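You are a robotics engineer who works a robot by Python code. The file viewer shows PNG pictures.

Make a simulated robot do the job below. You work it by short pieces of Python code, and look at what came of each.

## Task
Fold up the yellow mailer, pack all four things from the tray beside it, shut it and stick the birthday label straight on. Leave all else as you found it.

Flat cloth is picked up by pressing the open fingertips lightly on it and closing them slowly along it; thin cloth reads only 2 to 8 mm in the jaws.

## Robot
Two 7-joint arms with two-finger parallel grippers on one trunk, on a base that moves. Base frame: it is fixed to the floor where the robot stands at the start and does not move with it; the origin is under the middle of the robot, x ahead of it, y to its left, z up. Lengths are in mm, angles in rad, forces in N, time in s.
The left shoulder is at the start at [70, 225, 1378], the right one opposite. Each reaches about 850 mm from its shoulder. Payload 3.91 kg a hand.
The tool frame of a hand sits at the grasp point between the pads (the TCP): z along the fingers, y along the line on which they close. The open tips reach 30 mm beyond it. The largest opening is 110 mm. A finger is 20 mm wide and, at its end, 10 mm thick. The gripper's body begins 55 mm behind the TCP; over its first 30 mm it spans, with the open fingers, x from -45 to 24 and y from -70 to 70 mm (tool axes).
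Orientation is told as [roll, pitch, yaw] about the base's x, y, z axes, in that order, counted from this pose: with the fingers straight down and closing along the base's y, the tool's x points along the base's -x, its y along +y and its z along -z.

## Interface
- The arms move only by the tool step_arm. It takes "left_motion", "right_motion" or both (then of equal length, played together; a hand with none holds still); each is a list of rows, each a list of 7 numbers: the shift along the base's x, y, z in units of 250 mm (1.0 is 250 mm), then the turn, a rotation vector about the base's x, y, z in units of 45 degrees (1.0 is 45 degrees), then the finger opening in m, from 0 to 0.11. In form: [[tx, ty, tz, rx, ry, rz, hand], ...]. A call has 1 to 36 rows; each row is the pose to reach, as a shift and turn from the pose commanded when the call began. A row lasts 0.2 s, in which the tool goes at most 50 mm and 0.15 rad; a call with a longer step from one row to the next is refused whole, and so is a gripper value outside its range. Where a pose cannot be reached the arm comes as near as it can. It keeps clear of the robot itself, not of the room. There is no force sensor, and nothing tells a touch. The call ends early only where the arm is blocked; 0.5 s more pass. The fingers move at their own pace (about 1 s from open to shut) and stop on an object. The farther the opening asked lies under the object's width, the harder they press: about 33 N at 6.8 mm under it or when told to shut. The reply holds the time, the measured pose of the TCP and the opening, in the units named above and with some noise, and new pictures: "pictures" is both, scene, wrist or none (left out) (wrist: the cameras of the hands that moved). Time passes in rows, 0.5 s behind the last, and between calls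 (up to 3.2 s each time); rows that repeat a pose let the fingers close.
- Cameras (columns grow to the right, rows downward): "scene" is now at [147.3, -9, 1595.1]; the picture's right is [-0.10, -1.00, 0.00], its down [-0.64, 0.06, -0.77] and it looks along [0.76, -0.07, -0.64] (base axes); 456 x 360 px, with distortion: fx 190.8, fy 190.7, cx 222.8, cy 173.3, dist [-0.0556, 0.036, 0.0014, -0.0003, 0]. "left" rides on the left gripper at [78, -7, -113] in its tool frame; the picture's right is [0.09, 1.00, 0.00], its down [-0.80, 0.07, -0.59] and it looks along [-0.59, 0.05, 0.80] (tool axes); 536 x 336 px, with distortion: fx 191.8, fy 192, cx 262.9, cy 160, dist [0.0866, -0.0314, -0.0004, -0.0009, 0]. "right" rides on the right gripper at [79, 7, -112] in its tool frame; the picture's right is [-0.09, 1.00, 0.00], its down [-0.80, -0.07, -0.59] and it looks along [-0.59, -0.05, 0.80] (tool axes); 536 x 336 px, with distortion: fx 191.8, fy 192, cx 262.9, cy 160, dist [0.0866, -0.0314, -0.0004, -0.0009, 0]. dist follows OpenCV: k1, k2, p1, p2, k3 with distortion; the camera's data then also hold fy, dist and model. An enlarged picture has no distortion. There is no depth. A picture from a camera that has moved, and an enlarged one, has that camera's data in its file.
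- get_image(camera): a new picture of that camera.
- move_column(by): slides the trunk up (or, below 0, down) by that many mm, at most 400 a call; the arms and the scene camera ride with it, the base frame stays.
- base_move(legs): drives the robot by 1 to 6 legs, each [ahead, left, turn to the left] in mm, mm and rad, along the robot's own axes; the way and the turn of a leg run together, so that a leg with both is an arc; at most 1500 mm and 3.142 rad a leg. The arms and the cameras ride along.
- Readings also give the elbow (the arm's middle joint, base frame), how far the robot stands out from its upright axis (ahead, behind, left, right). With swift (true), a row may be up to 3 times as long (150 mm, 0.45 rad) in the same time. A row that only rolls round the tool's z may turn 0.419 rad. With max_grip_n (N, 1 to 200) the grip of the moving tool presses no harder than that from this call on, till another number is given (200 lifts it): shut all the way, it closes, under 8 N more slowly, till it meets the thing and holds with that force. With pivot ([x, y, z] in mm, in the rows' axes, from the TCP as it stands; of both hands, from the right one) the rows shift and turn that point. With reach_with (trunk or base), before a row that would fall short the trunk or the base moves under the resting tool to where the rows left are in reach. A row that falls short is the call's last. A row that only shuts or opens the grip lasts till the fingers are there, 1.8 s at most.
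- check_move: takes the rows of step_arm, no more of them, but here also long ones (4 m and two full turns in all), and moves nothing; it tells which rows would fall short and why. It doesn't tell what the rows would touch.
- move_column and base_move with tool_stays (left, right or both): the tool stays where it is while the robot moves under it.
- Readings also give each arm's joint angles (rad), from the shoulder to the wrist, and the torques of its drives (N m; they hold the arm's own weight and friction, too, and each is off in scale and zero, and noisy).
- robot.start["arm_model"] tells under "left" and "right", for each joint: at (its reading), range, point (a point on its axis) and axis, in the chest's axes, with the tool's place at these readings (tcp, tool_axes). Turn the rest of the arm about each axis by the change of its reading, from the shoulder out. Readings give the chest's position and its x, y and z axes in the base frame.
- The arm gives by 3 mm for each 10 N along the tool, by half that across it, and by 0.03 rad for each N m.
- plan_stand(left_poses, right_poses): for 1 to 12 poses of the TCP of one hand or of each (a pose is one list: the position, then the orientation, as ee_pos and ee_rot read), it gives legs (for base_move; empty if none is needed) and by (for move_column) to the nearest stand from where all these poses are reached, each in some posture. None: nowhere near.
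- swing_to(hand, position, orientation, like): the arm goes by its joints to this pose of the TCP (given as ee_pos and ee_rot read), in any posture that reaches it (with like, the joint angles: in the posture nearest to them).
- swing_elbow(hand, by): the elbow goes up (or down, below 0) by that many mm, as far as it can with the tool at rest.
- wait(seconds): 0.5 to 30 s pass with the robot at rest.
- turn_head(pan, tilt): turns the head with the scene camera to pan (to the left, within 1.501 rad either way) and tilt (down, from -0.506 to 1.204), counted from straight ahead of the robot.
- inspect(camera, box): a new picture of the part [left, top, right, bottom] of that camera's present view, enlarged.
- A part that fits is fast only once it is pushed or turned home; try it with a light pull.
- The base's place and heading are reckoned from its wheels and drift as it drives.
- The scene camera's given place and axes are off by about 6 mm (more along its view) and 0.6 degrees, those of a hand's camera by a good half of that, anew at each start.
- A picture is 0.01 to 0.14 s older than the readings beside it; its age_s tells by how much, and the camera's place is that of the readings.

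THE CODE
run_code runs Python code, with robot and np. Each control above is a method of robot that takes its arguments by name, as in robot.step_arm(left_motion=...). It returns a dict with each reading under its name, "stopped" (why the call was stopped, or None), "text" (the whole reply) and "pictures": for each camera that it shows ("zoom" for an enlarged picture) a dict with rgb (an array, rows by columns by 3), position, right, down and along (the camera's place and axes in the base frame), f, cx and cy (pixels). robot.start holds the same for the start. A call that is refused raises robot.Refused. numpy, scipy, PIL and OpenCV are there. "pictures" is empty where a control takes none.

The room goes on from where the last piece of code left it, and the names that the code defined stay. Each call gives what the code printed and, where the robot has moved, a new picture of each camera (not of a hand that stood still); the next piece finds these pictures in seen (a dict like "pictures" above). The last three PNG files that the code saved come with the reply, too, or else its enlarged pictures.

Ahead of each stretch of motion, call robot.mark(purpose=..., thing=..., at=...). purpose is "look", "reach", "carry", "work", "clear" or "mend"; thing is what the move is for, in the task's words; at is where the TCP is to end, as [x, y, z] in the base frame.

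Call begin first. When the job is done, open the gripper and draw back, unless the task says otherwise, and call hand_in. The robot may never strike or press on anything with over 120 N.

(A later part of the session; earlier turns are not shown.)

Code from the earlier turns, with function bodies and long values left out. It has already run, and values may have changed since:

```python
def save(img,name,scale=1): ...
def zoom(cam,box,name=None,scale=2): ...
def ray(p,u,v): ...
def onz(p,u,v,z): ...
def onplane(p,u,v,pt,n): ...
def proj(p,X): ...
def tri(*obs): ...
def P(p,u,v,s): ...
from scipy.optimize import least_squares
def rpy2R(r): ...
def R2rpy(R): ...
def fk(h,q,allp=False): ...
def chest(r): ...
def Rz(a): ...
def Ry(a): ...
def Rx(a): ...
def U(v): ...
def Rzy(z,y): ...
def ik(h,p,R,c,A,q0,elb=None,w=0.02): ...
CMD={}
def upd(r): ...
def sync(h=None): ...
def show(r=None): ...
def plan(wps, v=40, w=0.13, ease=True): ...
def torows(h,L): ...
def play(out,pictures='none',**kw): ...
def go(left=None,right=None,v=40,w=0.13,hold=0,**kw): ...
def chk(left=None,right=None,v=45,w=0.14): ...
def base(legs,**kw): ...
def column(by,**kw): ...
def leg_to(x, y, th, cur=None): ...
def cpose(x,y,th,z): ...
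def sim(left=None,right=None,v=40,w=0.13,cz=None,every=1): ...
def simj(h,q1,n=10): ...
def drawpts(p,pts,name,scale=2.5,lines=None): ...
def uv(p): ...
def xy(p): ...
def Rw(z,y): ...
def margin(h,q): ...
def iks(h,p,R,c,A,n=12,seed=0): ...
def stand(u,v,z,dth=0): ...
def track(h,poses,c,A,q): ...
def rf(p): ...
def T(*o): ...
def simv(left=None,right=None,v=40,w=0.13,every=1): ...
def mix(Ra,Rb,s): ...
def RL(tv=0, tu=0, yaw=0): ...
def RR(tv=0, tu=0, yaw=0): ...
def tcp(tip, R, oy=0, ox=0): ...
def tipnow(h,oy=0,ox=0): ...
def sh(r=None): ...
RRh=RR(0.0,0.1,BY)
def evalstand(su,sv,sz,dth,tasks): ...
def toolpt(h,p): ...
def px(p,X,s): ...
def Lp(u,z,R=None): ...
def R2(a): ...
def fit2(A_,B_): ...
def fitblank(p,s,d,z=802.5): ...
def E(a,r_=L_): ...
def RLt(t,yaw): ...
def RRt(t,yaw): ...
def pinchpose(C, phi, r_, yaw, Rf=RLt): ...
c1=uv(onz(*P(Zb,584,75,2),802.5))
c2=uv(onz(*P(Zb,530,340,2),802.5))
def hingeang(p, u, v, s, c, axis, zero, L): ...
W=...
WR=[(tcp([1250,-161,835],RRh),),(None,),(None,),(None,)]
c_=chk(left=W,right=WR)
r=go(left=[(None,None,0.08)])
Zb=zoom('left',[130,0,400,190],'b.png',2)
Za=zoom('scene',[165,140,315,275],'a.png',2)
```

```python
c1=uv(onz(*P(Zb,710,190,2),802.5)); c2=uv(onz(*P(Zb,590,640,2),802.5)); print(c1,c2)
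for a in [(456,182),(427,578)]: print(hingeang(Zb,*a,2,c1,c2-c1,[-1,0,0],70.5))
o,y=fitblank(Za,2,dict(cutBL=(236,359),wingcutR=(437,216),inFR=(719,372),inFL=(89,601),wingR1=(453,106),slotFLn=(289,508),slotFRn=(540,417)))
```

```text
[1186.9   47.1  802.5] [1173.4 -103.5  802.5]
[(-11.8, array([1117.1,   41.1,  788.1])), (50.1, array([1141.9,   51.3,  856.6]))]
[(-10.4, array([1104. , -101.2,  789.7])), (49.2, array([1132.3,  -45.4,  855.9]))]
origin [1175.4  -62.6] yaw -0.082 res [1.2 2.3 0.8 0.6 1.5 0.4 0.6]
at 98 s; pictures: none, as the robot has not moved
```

```python
Zd=zoom('scene',[125,150,185,200],'c.png',2)
OB=np.array([1176.,-62.6]); YB=-0.083
def bl(a,b,z=801.5,o=None,y=None):
    o=OB if o is None else o; y=YB if y is None else y
    return np.array([*(o+R2(y)@np.array([a,b])),z])
Cr=bl(0,-50)
WR=[(tcp([1190,-140,915],RRt(.35,YB)),RRt(.35,YB),0.05),pinchpose(Cr,52,88,YB,RRt),pinchpose(Cr,52,45,YB,RRt),pinchpose([1140,-90,801.5],90,45,0.0,RRt),pinchpose([1094,-85,801.5],90,45,0.0,RRt),pinchpose([1094,-85,756],90,45,0.0,RRt)]
RLs=RL(0.96,0,0)
WL=[(tcp([1165,40,905],RL(.2,-.1)),RL(.2,-.1),0.08),(tcp([1260,170,880],RL(.7)),RL(.7),0.0),(tcp([1290,170,850],RLs),RLs),(None,),(None,),(tcp([1290,65,850],RLs),)]
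simv(left=WL,right=WR,every=3); chk(left=WL,right=WR)
```

```text
l 0 [1165.5   13.4  901.1] [1.02, 0.21, -1.64, 1.43, -1.26, -0.29, 1.41] 0.0 0.000 elb [1225.5  306.7 1229.7] w [1204.7   24.9 1086.7]
l 3 [1186.3   74.6  928. ] [0.98, 0.64, -1.61, 1.85, -0.99, -0.41, 1.28] 0.0 0.000 elb [1216.9  433.9 1245.9] w [1201.   130.8 1108.9]
l 6 [1241.6  160.7  909.2] [0.86, 1.04, -1.63, 1.85, -0.51, -0.09, 0.8] 0.0 0.000 elb [1160.6  539.2 1275.5] w [1245.1  268.  1066. ]
l 9 [1290.   194.6  867.2] [0.69, 1.0, -1.61, 1.46, -0.17, 0.47, 0.62] 0.0 0.000 elb [1145.8  536.  1248.3] w [1289.9  350.3  976.1]
l 12 [1290.   194.6  867.2] [0.69, 1.0, -1.61, 1.46, -0.17, 0.47, 0.62] 0.0 0.000 elb [1145.8  536.  1248.3] w [1289.9  350.3  976.1]
l 15 [1290.   194.6  867.2] [0.69, 1.0, -1.61, 1.46, -0.17, 0.47, 0.62] 0.0 0.000 elb [1145.8  536.  1248.3] w [1289.9  350.3  976.1]
l 18 [1290.   159.6  867.2] [0.7, 0.93, -1.61, 1.45, -0.18, 0.41, 0.64] 0.0 0.000 elb [1153.5  520.9 1237.6] w [1289.9  315.3  976.1]
l 20 [1290.    89.6  867.2] [0.72, 0.78, -1.59, 1.42, -0.2, 0.3, 0.68] 0.0 0.000 elb [1168.6  483.5 1216.3] w [1289.9  245.3  976.1]
r 0 [1224.6 -153.7  891. ] [1.21, 0.73, -1.89, 1.65, -0.86, -0.41, 0.56] 0.0 0.000 elb [1006.9 -336.5 1296.1] w [1190.  -152.3 1077.8]
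r 3 [1163.7 -132.6  933.4] [1.19, 0.97, -1.97, 2.07, -0.6, -0.78, 0.55] 0.0 0.000 elb [ 943.9 -372.6 1310.1] w [1087.8 -126.2 1107.5]
r 6 [1115.5 -113.   904.2] [1.13, 0.93, -2.39, 2.11, 0.34, -0.95, -0.01] 0.0 0.000 elb [ 941.8 -367.8 1292.2] w [1008.6 -104.  1061. ]
r 9 [1125.8 -108.6  860.6] [1.03, 0.79, -2.42, 1.92, 0.54, -0.91, -0.06] 0.0 0.000 elb [ 964.4 -344.1 1258.7] w [1009.3  -98.9 1010.4]
r 12 [1132.9  -99.3  868.6] [1.04, 0.83, -2.0, 1.94, -0.52, -0.8, 0.49] 0.0 0.000 elb [ 964.4 -349.1 1268.8] w [1071.2  -95.4 1048.2]
r 15 [1140.   -90.   876.5] [1.11, 0.65, -1.86, 1.75, -1.06, -0.46, 0.76] 0.0 0.000 elb [1014.8 -318.  1268. ] w [1140.   -89.9 1066.5]
r 18 [1094.   -85.   861.3] [1.05, 0.7, -1.91, 1.84, -0.99, -0.56, 0.77] 0.0 0.000 elb [ 996.6 -326.1 1259.1] w [1094.   -84.9 1051.3]
r 20 [1094.  -85.  831.] [1.0, 0.66, -1.94, 1.75, -0.9, -0.55, 0.7] 0.0 0.000 elb [ 998.  -317.3 1245.9] w [1094.   -84.9 1021. ]
19 rows: every row is in reach
at 98 s; pictures: scene, c.png
```

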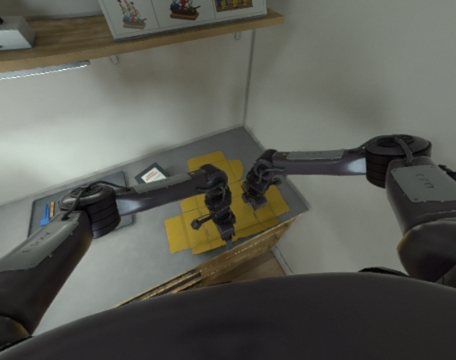

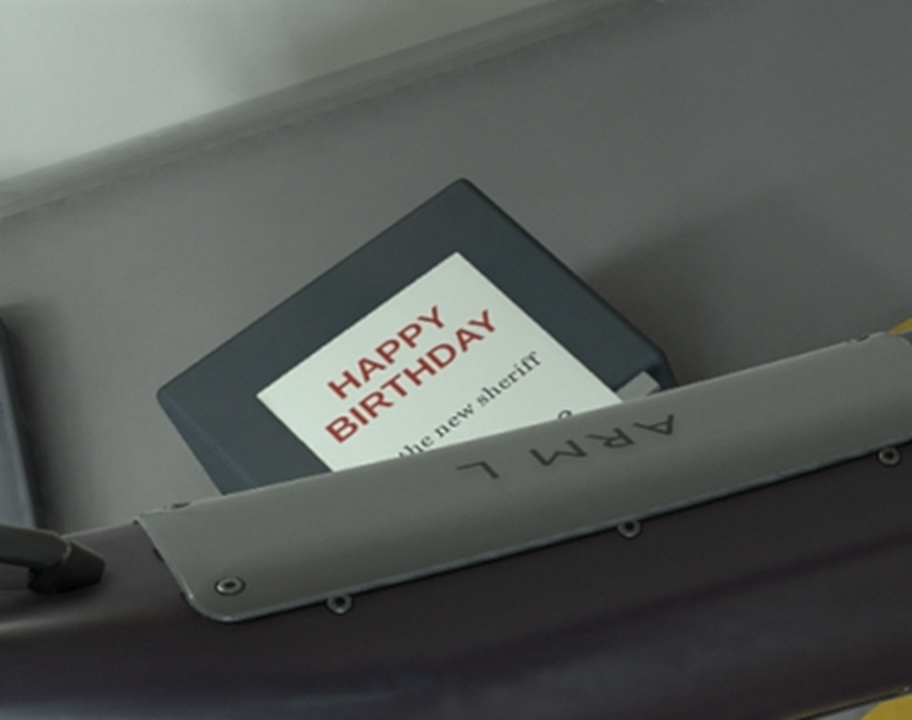

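```python
Cr=bl(0,45)
WR=[(tcp([1215,-110,870],RRt(.2,YB)),RRt(.2,YB),0.05),(tcp([1152,-30,888],RRt(.45,YB)),RRt(.45,YB),0.05),pinchpose(Cr,52,84,YB,RRt),pinchpose(Cr,52,45,YB,RRt),pinchpose([1140,0,801.5],90,45,0.0,RRt),pinchpose([1094,5,801.5],90,45,0.0,RRt),pinchpose([1094,5,756],90,45,0.0,RRt)]
simv(right=WR,every=2)
for a in [(462,180),(158,393),(665,355),(457,252),(257,395)]: print(uv(onz(*P(Zd,*a,2),868)))
```

```text
r 0 [1228.  -135.3  882.1] [1.19, 0.65, -1.88, 1.59, -0.9, -0.4, 0.62] 0.0 0.000 elb [1022.5 -321.5 1287.2] w [1199.7 -133.9 1070. ]
r 2 [1185.7  -82.6  904.6] [1.16, 0.69, -1.9, 1.87, -0.85, -0.69, 0.8] 0.0 0.000 elb [1010.6 -328.  1281.9] w [1132.8  -78.2 1087. ]
r 4 [1139.   -28.9  915. ] [1.1, 0.64, -2.01, 2.05, -0.68, -1.04, 0.83] 0.0 0.000 elb [1013.2 -316.9 1263.6] w [1056.6  -22.  1086.1]
r 6 [1109.8  -11.9  891.3] [1.16, 0.43, -2.54, 2.02, 0.37, -1.26, 0.33] 0.0 0.000 elb [1054.1 -276.4 1260.5] w [ 993.3   -2.2 1041.1]
r 8 [1134.8  -11.6  863.3] [0.99, 0.57, -2.19, 1.91, -0.03, -1.11, 0.37] 0.0 0.000 elb [1010.4 -298.2 1231.9] w [1035.3   -4.  1025. ]
r 10 [1136.9   -7.   868.6] [0.83, 0.6, -1.76, 1.86, -0.73, -0.99, 0.62] 0.0 0.000 elb [ 985.7 -296.1 1206.9] w [1075.1   -3.1 1048.2]
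r 12 [1139.    -2.3  873.9] [0.84, 0.49, -1.62, 1.74, -1.16, -0.78, 0.82] 0.0 0.000 elb [1008.7 -271.9 1201.3] w [1118.    -1.3 1062.7]
r 14 [1117.     2.5  876.5] [0.83, 0.46, -1.6, 1.73, -1.28, -0.7, 0.9] 0.0 0.000 elb [1013.3 -264.3 1198.4] w [1117.     2.6 1066.5]
r 16 [1094.     5.   853.7] [0.79, 0.47, -1.65, 1.73, -1.19, -0.75, 0.86] 0.0 0.000 elb [1001.7 -265.5 1189.7] w [1094.     5.1 1043.7]
r 17 [1094.    5.  831.] [0.77, 0.46, -1.68, 1.66, -1.1, -0.74, 0.78] 0.0 0.000 elb [ 999.5 -261.2 1184.4] w [1094.     5.1 1021. ]
[1619.9  147.5  868. ]
[1573.9  255.5  868. ]
[1521.1  104.5  868. ]
[1590.3  156.   868. ]
[1560.   226.9  868. ]
at 98 s; pictures: none, as the robot has not moved
```

```python
robot.mark(purpose='reach',thing='yellow mailer, front wall and lid',at=list(pinchpose(Cr,52,45,YB,RRt)[0]))
WL=[(tcp([1170,45,905],RL(.2,-.1)),RL(.2,-.1),0.08),(tcp([1260,170,880],RL(.7)),RL(.7),0.0),(tcp([1300,175,850],RLs),RLs)]
r=go(left=WL,right=WR[:3],v=35); sh(r)
Zb=zoom('right',[130,0,400,190],'b.png',2)
```

```text
l tcp [1301.1  199.6  866.5] tip [1301.2  175.1  849.2] open 0.0 err [ 1.1  0.  -0.7] rot err [2.  1.7 2.3] elb [1143.9  534.6 1248.9]
   q [0.693, 1.007, -1.593, 1.447, -0.197, 0.48, 0.616] tau [9.09, 5.08, 7.58, 4.57, 0.98, 0.45, 0.08]
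r tcp [1111.7  -10.3  892. ] tip [1130.1  -11.8  868.4] open 50.4 err [1.9 1.6 0.7] rot err [ 0.9 -1.9  1.2] elb [1080.8 -260.9 1278.2]
   q [1.25, 0.344, -2.573, 2.037, 0.12, -1.29, 0.649] tau [12.07, 0.16, 2.79, 4.95, 0.81, -0.12, -0.1]
t 100.7 chest [ 846.4  137.3 1384.8] out [469.0, 265.0, 534.0, 387.0]
at 101 s; pictures: scene, right, left, b.png
```

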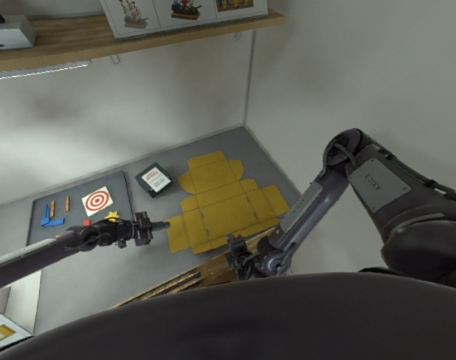

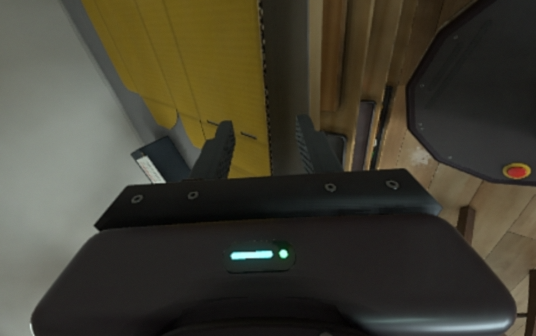

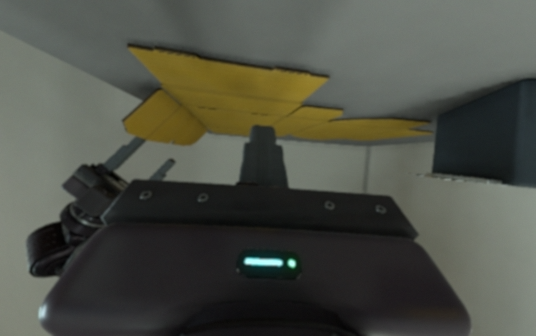

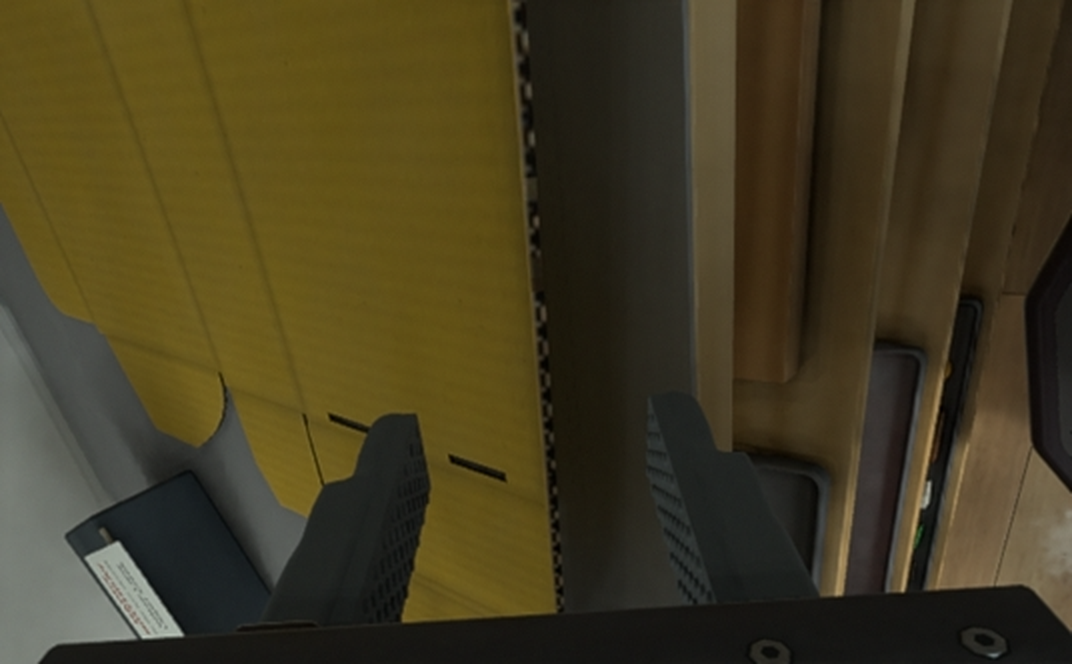

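```python
r=go(right=[pinchpose(Cr+[0.5,0,0],51,42,YB,RRt)],v=20)
r=go(right=[(None,None,0.0)]); sh(r)
WT=[pinchpose([1155,-8,802],72,42,-0.04,RRt),pinchpose([1125,3,802],90,42,0.005,RRt),pinchpose([1094,10,802],90,42,0.005,RRt),pinchpose([1094,10,780],90,42,0.005,RRt),pinchpose([1094,10,757],90,42,0.005,RRt)]
simv(right=WT,every=2); chk(right=WT)
```

```text
l tcp [1299.1  198.   866.3] tip [1299.   173.5  849. ] open 0.0 err [-0.9 -1.6 -0.9] rot err [4.  4.  0.1] elb [1145.1  535.7 1249.1]
   q [0.691, 1.004, -1.595, 1.442, -0.195, 0.482, 0.614] tau [10.25, 6.05, 7.73, 4.7, 0.85, 0.46, 0.13]
r tcp [1134.   -15.1  859.1] tip [1152.9  -16.6  835.8] open 2.6 err [-1.  -1.1  1.6] rot err [ 1.9 -1.5  2.2] elb [1075.3 -250.1 1263.7]
   q [1.183, 0.319, -2.571, 1.878, 0.194, -1.204, 0.592] tau [11.73, 1.17, 2.92, 3.71, 0.68, -0.1, -0.24]
t 103.4 chest [ 847.4  137.5 1385.2] out [468.0, 265.0, 533.0, 380.0]
r 0 [1134.3  -11.7  861.8] [1.11, 0.48, -2.32, 1.9, -0.14, -1.1, 0.61] 0.0 0.000 elb [1042.3 -281.3 1252.9] w [1033.9   -4.4 1023. ]
r 2 [1132.8   -7.1  870.5] [1.03, 0.53, -1.98, 1.88, -0.76, -0.9, 0.84] 0.0 0.000 elb [1026.5 -287.8 1240.4] w [1074.2   -4.7 1051.2]
r 4 [1127.6   -0.4  872.8] [1.03, 0.45, -1.87, 1.78, -1.05, -0.67, 0.97] 0.0 0.000 elb [1042.5 -269.8 1238.6] w [1107.8    0.2 1061.8]
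r 6 [1094.   10.  874.] [1.01, 0.42, -1.87, 1.8, -1.15, -0.61, 1.04] 0.0 0.000 elb [1044.4 -261.9 1232. ] w [1094.    10.1 1064. ]
r 8 [1094.   10.  829.] [0.95, 0.39, -1.92, 1.66, -1.01, -0.62, 0.92] 0.0 0.000 elb [1039.8 -251.3 1215.9] w [1094.1   10.1 1019. ]
9 rows: every row is in reach
at 103 s; pictures: scene, right
```

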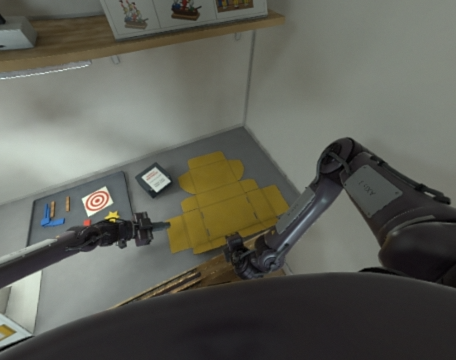

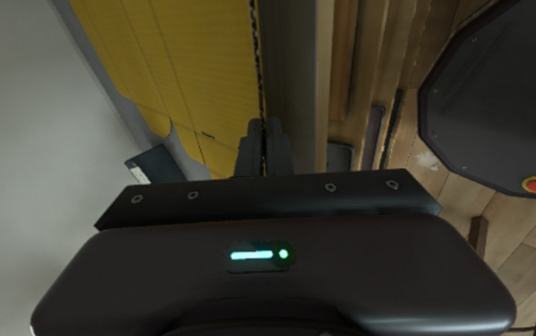

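```python
robot.mark(purpose='work',thing='overbend the front wall, raise the lid',at=list(pinchpose([1094,10,757],90,42,0.005,RRt)[0]))
WT=[pinchpose([1152,-17,802.5],70,42,-0.08,RRt),pinchpose([1118,-10,802.5],88,42,-0.05,RRt),pinchpose([1094,10,802],90,42,0.005,RRt),pinchpose([1094,10,775],90,42,0.005,RRt)]
r=go(right=WT,v=[18,18,18,8],w=0.1); sh(r)
L15=robot.get_image(camera='left')['pictures']['left']; save(L15['rgb'],'b.png',2.2)
Za=zoom('scene',[140,140,315,285],'a.png',2)
```

```text
l tcp [1299.5  198.5  866.6] tip [1299.4  174.   849.3] open 0.0 err [-0.5 -1.1 -0.6] rot err [ 5.   3.5 -1.1] elb [1147.6  535.5 1250.3]
   q [0.691, 1.0, -1.595, 1.436, -0.195, 0.483, 0.614] tau [10.07, 5.28, 7.65, 4.56, 0.87, 0.55, 0.12]
r tcp [1091.3   11.5  849.2] tip [1091.2   11.5  819.2] open 2.6 err [-2.7  1.5  2.2] rot err [-0.   4.   2.2] elb [1007.7 -263.6 1192. ]
   q [0.808, 0.452, -1.698, 1.721, -1.162, -0.738, 0.871] tau [12.02, -0.12, 4.85, 2.62, 0.37, -0.18, -0.09]
t 106.6 chest [ 845.5  136.9 1387.1] out [468.0, 265.0, 532.0, 402.0]
at 107 s; pictures: scene, right, b.png, a.png
```

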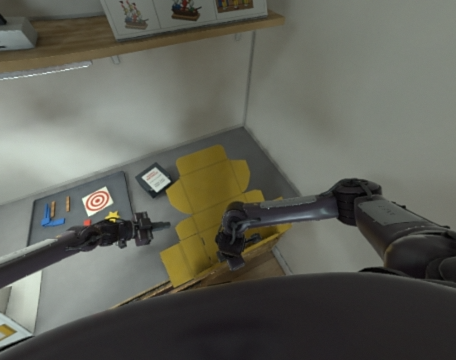

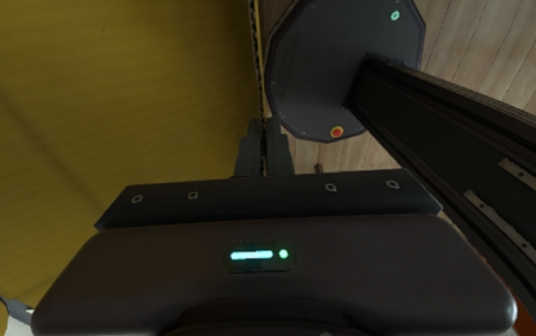

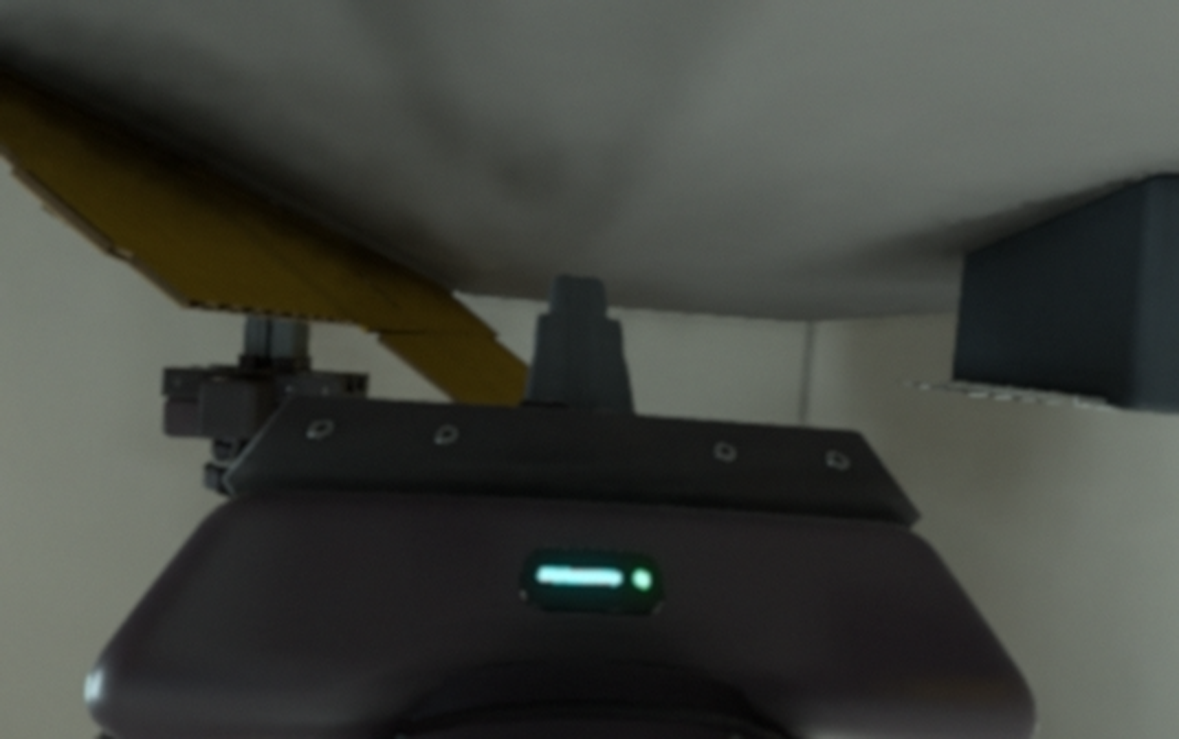

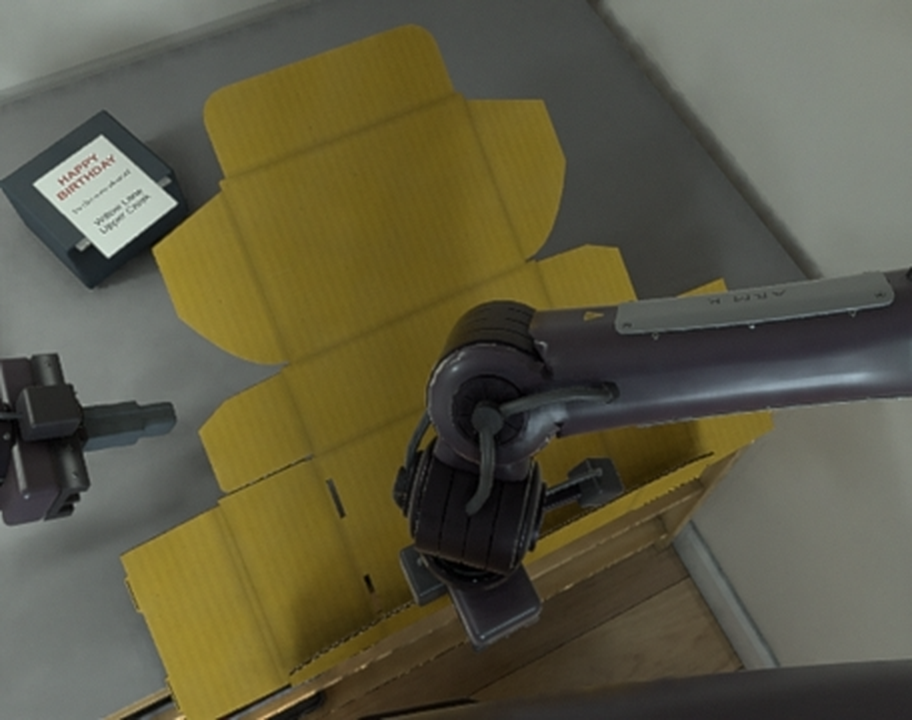

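```python
def onv(p,u,v,s,vv): return uv(onplane(*P(p,u,v,s),xy([0,vv,0]),xy([0,1,0])))
def pair(p,s,a,b,half):
    # symmetric points at +-half: same u,z
    def f(x): return np.concatenate([px(p,xy([x[0],x[1]+half,x[2]]),s)[0]-a,px(p,xy([x[0],x[1]-half,x[2]]),s)[0]-b])
    r_=least_squares(f,[1300,-30,900]); return r_.x,np.round(r_.fun,1)
print('lidcut',pair(Za,2,(286,364),(528,261),104.5))
print('lidT',pair(Za,2,(219,181),(463,94),103))
print('wing1',pair(Za,2,(153,249),(543,100),168))
print('flap back corners',pair(Za,2,(122,556),(722,280),265.5))
print('left flap',tri(P(Za,122,556,2),P(L15,187,303,2.2)), uv(tri(P(Za,122,556,2),P(L15,187,303,2.2))[0]))
```

```text
lidcut (array([1271. ,  -30.8,  920.4]), array([-0.6, -1.5,  0.7,  1.6]))
lidT (array([1394.8,  -30. ,  999.8]), array([-0.1, -0.2,  0.1,  0.3]))
wing1 (array([1375.6,  -32.2,  975.8]), array([-1. , -2.7,  1.1,  3. ]))
flap back corners (array([1207.4,  -34. ,  863.1]), array([-1.8, -4. ,  2.1,  4.8]))
left flap (array([1221.6,  113.9,  865. ]), [2.2, 2.2]) [1205.3  229.3  865. ]
at 107 s; pictures: none, as the robot has not moved
```

```python
r=go(right=[pinchpose([1099,10,756],90,42,0.005,RRt)],v=7); sh(r)
L15=robot.get_image(camera='left')['pictures']['left']; save(L15['rgb'],'b.png',2.2)
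Za=zoom('scene',[140,140,315,285],'a.png',2.5)
def earpose(B,psi,gam=52,rho=42,b=156,back=0,yaw=0,side=1):
    ps=np.radians(psi); g=np.radians(gam); Y=Rz(yaw)
    ea=Y@np.array([np.cos(ps),0,np.sin(ps)]); ev=Y@np.array([0,side,0.]); z=-(np.cos(g)*ev+np.sin(g)*ea)
    R=Rw(z,side*(Y@np.array([np.sin(ps),0,-np.cos(ps)])))
    return (tcp(np.array(B)+rho*ea+b*ev-back*z,R),R)
W=[earpose([1188,-33,885],52,back=45),earpose([1188,-33,885],52),earpose([1300,60,801.5],90),earpose([1300,60,801.5],141)]
simv(left=W,every=2); chk(left=W)
```

```text
l tcp [1298.   199.8  866.6] tip [1297.9  175.3  849.3] open 0.0 err [-2.   0.2 -0.6] rot err [ 2.   2.9 -0.3] elb [1145.7  535.5 1247.2]
   q [0.693, 0.995, -1.595, 1.429, -0.197, 0.487, 0.616] tau [10.23, 5.14, 7.63, 4.23, 0.81, 0.61, 0.13]
r tcp [1092.8   11.8  833.8] tip [1092.8   11.8  803.8] open 2.8 err [-6.2  1.8  5.8] rot err [-1.  -1.   3.2] elb [1004.8 -259.4 1188.2]
   q [0.794, 0.44, -1.714, 1.667, -1.103, -0.733, 0.812] tau [15.24, 1.0, 5.76, -1.36, 1.75, -1.28, -0.19]
t 107.6 chest [ 841.5  139.  1386.8] out [467.0, 265.0, 531.0, 401.0]
l 0 [1291.7  194.5  883.4] [0.77, 1.0, -1.6, 1.46, -0.34, 0.48, 0.7] 0.0 0.000 elb [1150.6  535.3 1257.5] w [1306.5  344.7  998.9]
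l 2 [1275.1  184.4  915.9] [0.89, 0.99, -1.6, 1.52, -0.6, 0.49, 0.86] 0.0 0.000 elb [1165.5  530.3 1273.2] w [1320.9  322.2 1038.5]
l 4 [1258.5  174.2  948.4] [1.0, 0.94, -1.61, 1.53, -0.84, 0.55, 1.01] 0.0 0.000 elb [1182.9  516.1 1282.6] w [1335.5  298.3 1070. ]
l 6 [1239.3  155.3  950.7] [1.01, 0.87, -1.61, 1.51, -0.9, 0.57, 1.1] 0.0 0.000 elb [1192.8  499.  1276.2] w [1331.5  272.3 1068.7]
l 8 [1240.3  157.   925.1] [0.97, 0.88, -1.63, 1.52, -0.82, 0.47, 1.04] 0.0 0.000 elb [1187.5  502.  1270. ] w [1318.9  274.  1052.6]
l 10 [1264.2  188.   901.9] [0.94, 0.96, -1.65, 1.55, -0.68, 0.35, 0.89] 0.0 0.000 elb [1174.   522.4 1275.5] w [1312.9  305.  1043.5]
l 12 [1288.1  219.   878.7] [0.89, 1.03, -1.67, 1.55, -0.51, 0.26, 0.73] 0.0 0.000 elb [1159.5  538.7 1277.3] w [1304.6  336.  1027.6]
l 14 [1292.7  234.5  863.7] [0.8, 1.09, -1.7, 1.61, -0.27, 0.12, 0.57] 0.0 0.000 elb [1141.9  554.2 1276.7] w [1273.7  351.5 1012.2]
l 16 [1278.1  234.5  856.7] [0.68, 1.12, -1.74, 1.69, 0.05, -0.04, 0.35] 0.0 0.000 elb [1124.5  564.  1269.9] w [1222.4  351.5  995.7]
l 18 [1263.6  234.5  849.8] [0.55, 1.08, -1.79, 1.69, 0.41, -0.11, 0.1] 0.0 0.000 elb [1111.3  561.7 1249.9] w [1174.6  351.5  970.2]
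l 20 [1249.   234.5  842.8] [0.41, 0.98, -1.82, 1.58, 0.76, -0.09, -0.13] 0.0 0.000 elb [1097.   547.6 1217. ] w [1132.6  351.5  937. ]
19 rows: every row is in reach
at 109 s; pictures: scene, right, b.png, a.png
```

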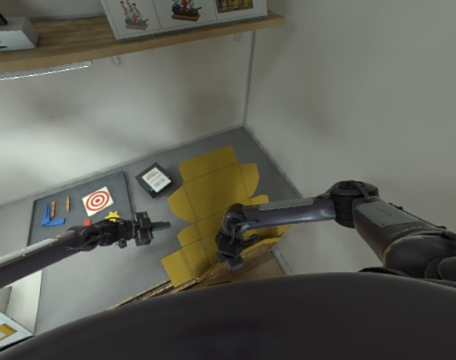

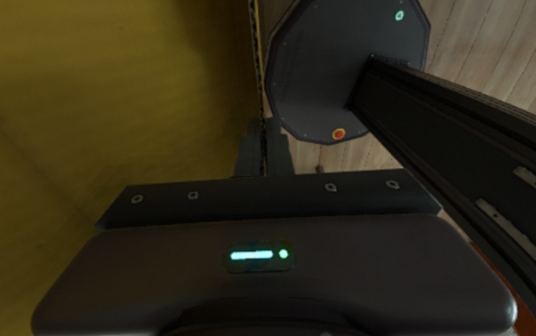

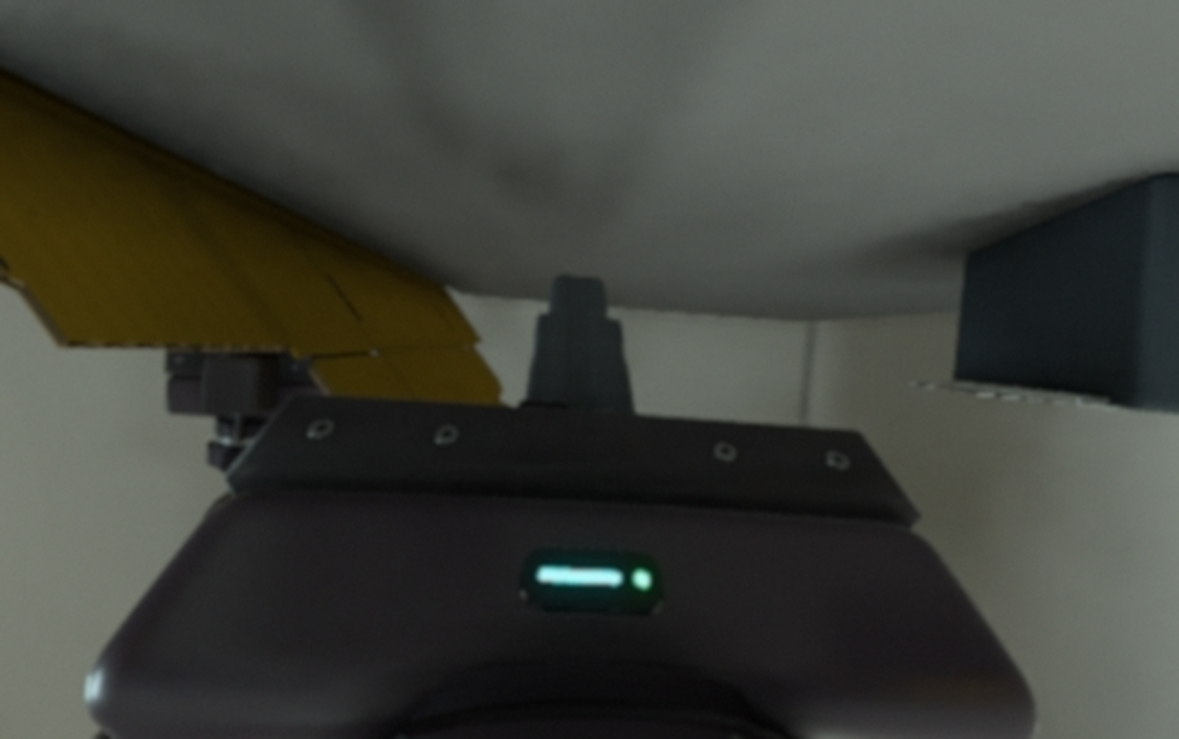

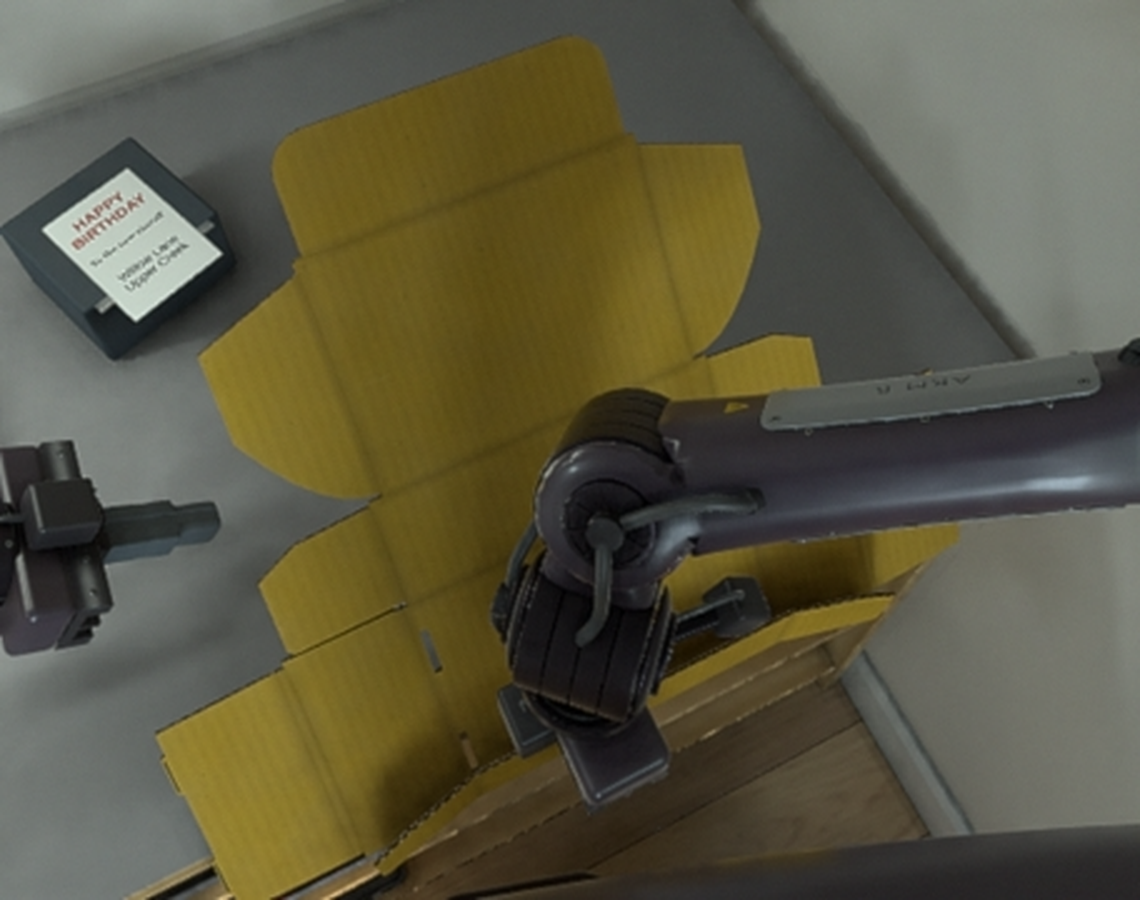

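```python
print('lidcut',pair(Za,2.5,(382,497),(696,357),104.5))
print('lidT',pair(Za,2.5,(293,263),(633,134),103))
print('wing1',pair(Za,2.5,(198,358),(741,146),168))
print('ear far',pair(Za,2.5,(259,585),(810,338),184))
print('left flap',T(P(Za,156,733,2.5),P(L15,58,345,2.2)))
print('cut',T(P(Za,402,605,2.5),P(L15,376,353,2.2)))
r=go(right=[pinchpose([1094,10,765],90,42,0.005,RRt)],v=6); sh(r)
```

```text
lidcut (array([1231.7,  -34.1,  939.3]), array([-1.3, -3.1,  1.4,  3.4]))
lidT (array([1324.4,  -30. , 1058.9]), array([-0.9, -2.4,  0.9,  2.6]))
wing1 (array([1306.8,  -31.6, 1031.9]), array([-1.3, -3.3,  1.4,  3.8]))
ear far (array([1218.3,  -33. ,  925. ]), array([-1.8, -4.2,  2. ,  4.8]))
left flap (array([1179.3,  230.2,  876.9]), [2.2, 2.2])
cut (array([1186.4,   80.1,  882.2]), [1.1, 1.1])
l tcp [1299.8  198.6  868.3] tip [1299.8  174.1  851. ] open 0.0 err [-0.2 -1.   1.1] rot err [4.  2.3 2.5] elb [1146.7  536.9 1248. ]
   q [0.691, 1.002, -1.595, 1.438, -0.195, 0.482, 0.616] tau [9.3, 5.96, 7.64, 4.59, 0.97, 0.6, 0.09]
r tcp [1089.8   10.2  837.8] tip [1089.5   10.2  807.8] open 2.7 err [-4.2  0.2  0.8] rot err [-0.1 10.   3.2] elb [1005.3 -257.1 1190.2]
   q [0.792, 0.445, -1.709, 1.684, -1.126, -0.735, 0.833] tau [14.37, 0.11, 5.82, 3.25, 0.79, -0.61, -0.14]
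t 110.1 chest [ 846.7  136.7 1386.6] out [468.0, 265.0, 532.0, 402.0]
at 110 s; pictures: scene, right
```

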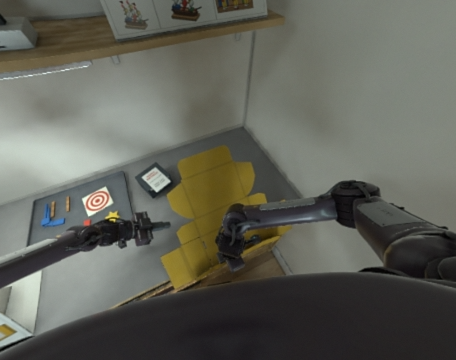

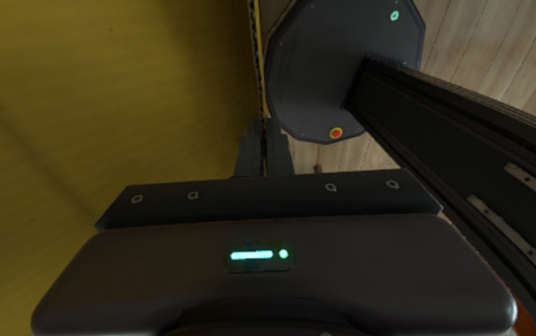

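```python
L15=robot.get_image(camera='left')['pictures']['left']; save(L15['rgb'],'b.png',2.2)
Za=zoom('scene',[140,140,315,285],'a.png',2.5)
```

```text
at 110 s; pictures: b.png, a.png
```

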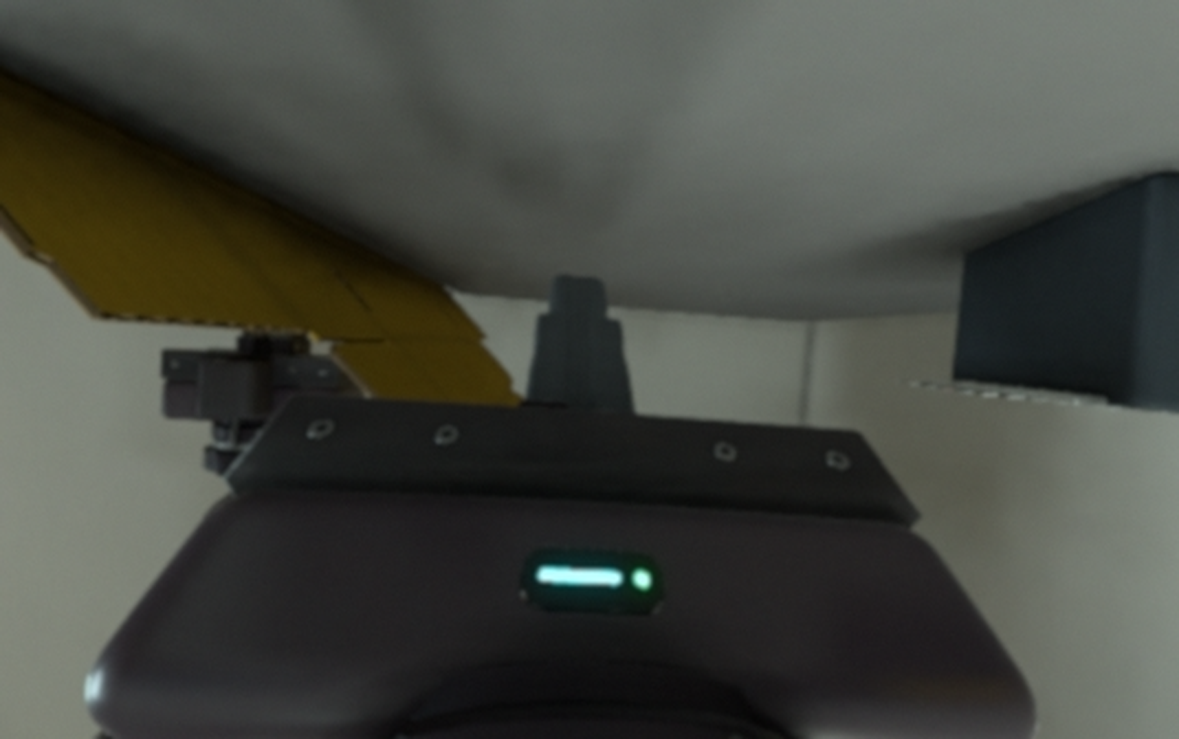

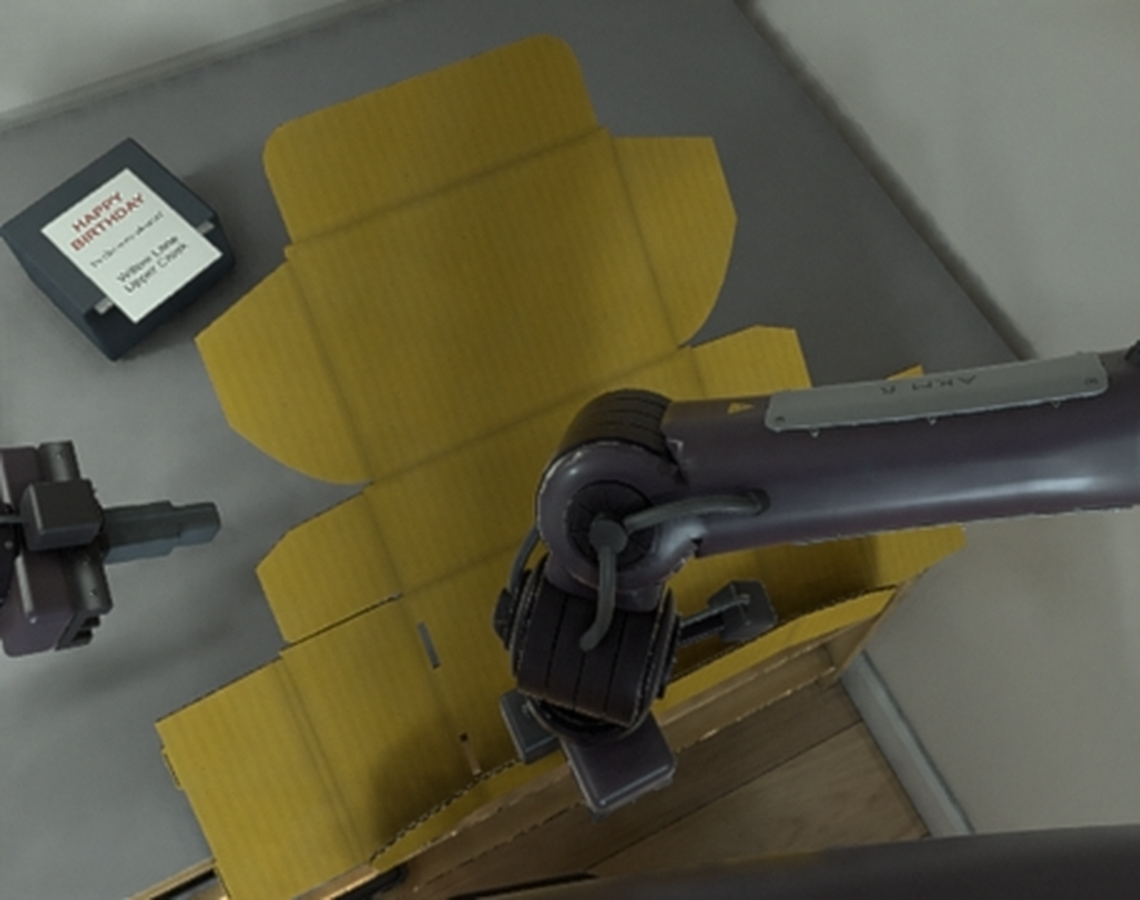

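```python
cut=T(P(Za,400,596,2.5),P(L15,383,339,2.2))[0]; e1=T(P(Za,257,569,2.5),P(L15,367,398,2.2)); print('cut',cut,'ear corner',e1)
print('flap',T(P(Za,156,722,2.5),P(L15,95,318,2.2)))
lc=pair(Za,2.5,(371,484),(679,346),104.5)[0]; print('lidcut',lc, 'ear',pair(Za,2.5,(257,569),(795,329),184)[0])
print(np.degrees(np.arctan2(lc[2]-cut[2],lc[0]-cut[0])),np.degrees(np.arctan2(cut[2]-765.8,cut[0]-1089.5)))
B1=np.array([cut[0],cut[1]-113,cut[2]]); psi1=46
robot.mark(purpose='reach',thing='yellow mailer, back wall by its ear',at=list(earpose(B1,psi1)[0]))
pp,RE=earpose(B1,psi1,back=42)
r=go(left=[((CMD['left'][0]+pp)/2+xy([0,12,0]),mix(CMD['left'][1],RE,.5),0.04),(pp,RE,0.04)],v=30); sh(r)
Zb=zoom('left',[130,0,400,190],'b.png',2)
```

```text
cut [1193.3   79.6  875.4] ear corner (array([1226.5,  153.6,  900.4]), [9.0, 9.0])
flap (array([1188. ,  229.4,  871.4]), [2.5, 2.5])
lidcut [1247.5  -31.6  929.6] ear [1234.1  -33.7  911.8]
45.00795824411705 46.552778632878415
l tcp [1261.8  165.6  946.9] tip [1245.6  147.1  929.7] open 39.9 err [-0.1 -1.3  0.5] rot err [ 3.9 -5.4  5.8] elb [1208.3  482.1 1277.4]
   q [1.051, 0.826, -1.663, 1.372, -0.969, 0.714, 1.068] tau [12.83, 2.8, 8.55, 4.05, 0.16, 0.61, 0.1]
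r tcp [1090.2   10.2  837.7] tip [1089.9   10.2  807.7] open 2.7 err [-3.8  0.2  0.7] rot err [-0.1 10.   3.2] elb [1006.  -259.1 1189.7]
   q [0.792, 0.443, -1.709, 1.682, -1.124, -0.737, 0.833] tau [14.2, 0.81, 5.71, 3.72, 0.69, -0.78, -0.13]
t 112.1 chest [ 846.   136.3 1386.8] out [521.0, 265.0, 501.0, 402.0]
at 112 s; pictures: scene, left, b.png
```

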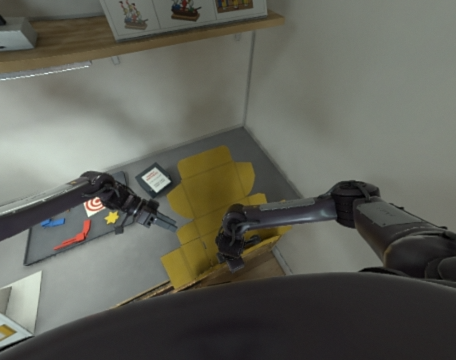

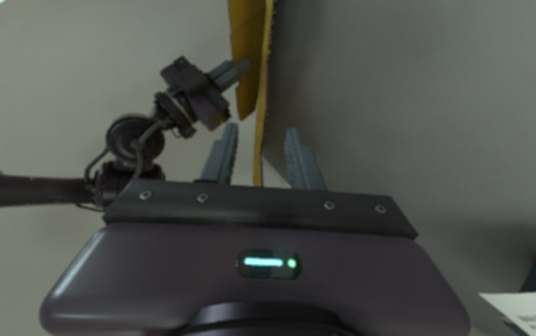

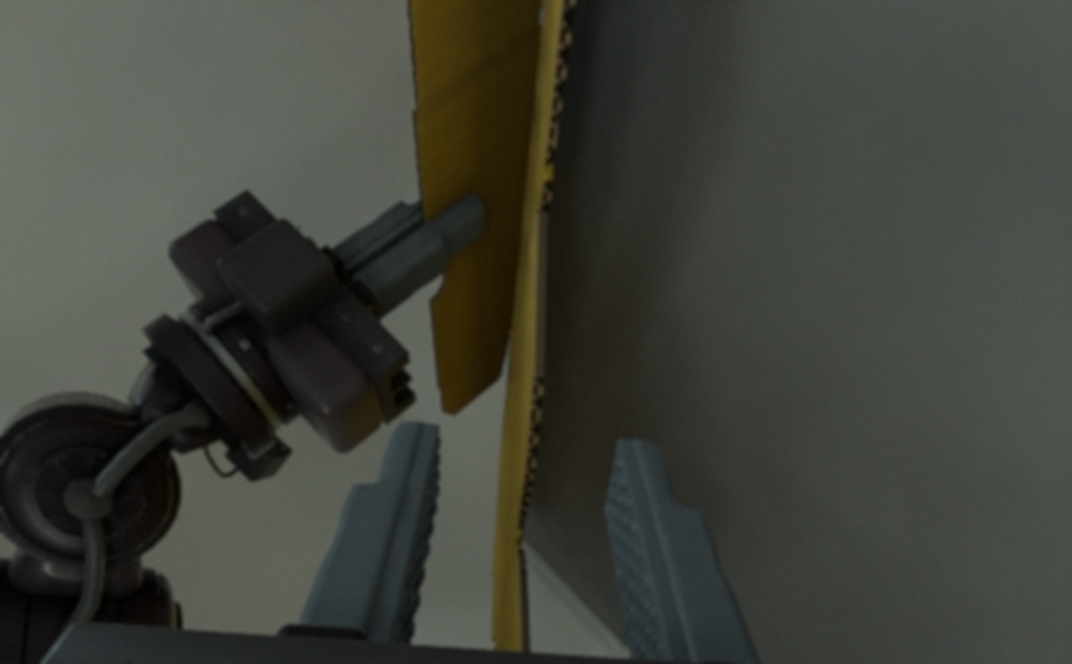

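```python
r=go(left=[earpose(B1,psi1,back=15),earpose(B1,psi1)],v=[25,12])
r=go(left=[(None,None,0.0)]); sh(r)
Za=zoom('scene',[140,140,315,285],'a.png',2)
def both(Cu_,Cz,vc,beta,psi,L=153.5):
    b_=np.radians(beta); B=[Cu_+L*np.cos(b_),vc,Cz+L*np.sin(b_)]
    return earpose(B,psi),pinchpose([Cu_,vc+43.4,Cz-2+2],90,44,0.005,RRt)
seq=[(1091,772,-33,40,49),(1092,782,-31,32,54),(1093,792,-25,22,61),(1096,801,-5,11,70),(1100,804.5,40,3,80),(1102,802.5,125,0,90)]
WL=[both(*s)[0] for s in seq]; WR=[both(*s)[1] for s in seq]
print(uv(CMD['left'][0]),uv(WL[0][0]),uv(CMD['right'][0]),uv(WR[0][0]))
simv(left=WL+[earpose([1255.5,125,802.5],135)],right=WR+[(None,)],every=3,v=25); chk(left=WL,right=WR)
```

```text
l tcp [1240.6  140.4  922.1] tip [1224.3  121.9  905. ] open 2.3 err [ 1.7 -0.6 -0.5] rot err [ 2.6 -1.   4.6] elb [1209.7  468.3 1258.5]
   q [0.979, 0.768, -1.649, 1.365, -0.908, 0.656, 1.096] tau [13.15, 1.66, 8.06, 4.05, 0.16, 0.7, 0.06]
r tcp [1090.3   10.1  837.7] tip [1090.    10.1  807.7] open 2.7 err [-3.7  0.1  0.7] rot err [-0.1  8.   3.2] elb [1007.5 -261.7 1188.7]
   q [0.792, 0.445, -1.71, 1.684, -1.122, -0.737, 0.833] tau [14.13, 0.03, 5.75, 3.24, 0.48, -0.65, -0.01]
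t 114.3 chest [ 845.7  136.5 1386.7] out [509.0, 265.0, 489.0, 402.0]
[1238.9  141.   922.6] [1251.7  141.5  920.2] [1094.   10.  837.] [1091.    10.4  846. ]
l 0 [1251.7  141.5  920.2] [1.0, 0.75, -1.66, 1.33, -0.9, 0.65, 1.07] 0.0 0.000 elb [1208.3  464.6 1259.5] w [1349.9  258.5 1033.2]
l 3 [1268.1  159.5  899.4] [0.97, 0.86, -1.66, 1.46, -0.73, 0.42, 0.96] 0.0 0.000 elb [1193.1  494.3 1265.5] w [1330.2  276.5 1035.7]
l 6 [1264.7  214.5  877.2] [0.88, 1.04, -1.7, 1.6, -0.52, 0.26, 0.77] 0.0 0.000 elb [1160.5  539.7 1277.9] w [1290.7  331.5 1024.6]
l 9 [1257.8  278.2  870.4] [0.82, 1.2, -1.73, 1.65, -0.37, 0.26, 0.62] 0.0 0.000 elb [1130.3  573.1 1298.3] w [1264.3  395.3 1020. ]
l 12 [1242.2  299.5  862.6] [0.69, 1.29, -1.78, 1.75, -0.03, 0.12, 0.41] 0.0 0.000 elb [1105.2  591.1 1306.4] w [1208.9  416.5 1008.6]
l 15 [1222.3  299.5  854.4] [0.51, 1.25, -1.85, 1.76, 0.45, 0.01, 0.12] 0.0 0.000 elb [1092.9  590.3 1286.2] w [1142.7  416.5  981.2]
l 17 [1209.1  299.5  848.9] [0.38, 1.16, -1.88, 1.68, 0.77, 0.01, -0.06] 0.0 0.000 elb [1085.1  580.  1256. ] w [1103.2  416.5  954.8]
r 0 [1091.    10.4  846. ] [0.8, 0.45, -1.7, 1.7, -1.15, -0.73, 0.85] 0.0 0.000 elb [1005.8 -259.9 1192.6] w [1091.    10.5 1036. ]
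r 3 [1094.5   28.4  870.5] [0.83, 0.4, -1.66, 1.73, -1.26, -0.73, 0.97] 0.0 0.000 elb [1018.1 -248.3 1193.8] w [1094.5   28.5 1060.5]
r 6 [1100.    83.4  878.5] [0.82, 0.21, -1.65, 1.64, -1.35, -0.74, 1.08] 0.0 0.000 elb [1040.6 -199.3 1183.6] w [1100.    83.5 1068.5]
r 9 [1101.5  147.1  877. ] [0.79, 0.01, -1.66, 1.47, -1.37, -0.76, 1.14] 0.0 0.000 elb [1054.4 -138.5 1175.9] w [1101.5  147.2 1067. ]
r 12 [1102.   168.4  876.5] [0.78, -0.06, -1.67, 1.4, -1.37, -0.76, 1.14] 0.0 0.000 elb [1056.9 -117.6 1175.3] w [1102.   168.5 1066.5]
r 15 [1102.   168.4  876.5] [0.78, -0.06, -1.67, 1.4, -1.37, -0.76, 1.14] 0.0 0.000 elb [1056.9 -117.6 1175.3] w [1102.   168.5 1066.5]
r 17 [1102.   168.4  876.5] [0.78, -0.06, -1.67, 1.4, -1.37, -0.76, 1.14] 0.0 0.000 elb [1056.9 -117.6 1175.3] w [1102.   168.5 1066.5]
9 rows: every row is in reach
at 114 s; pictures: scene, left, a.png
```

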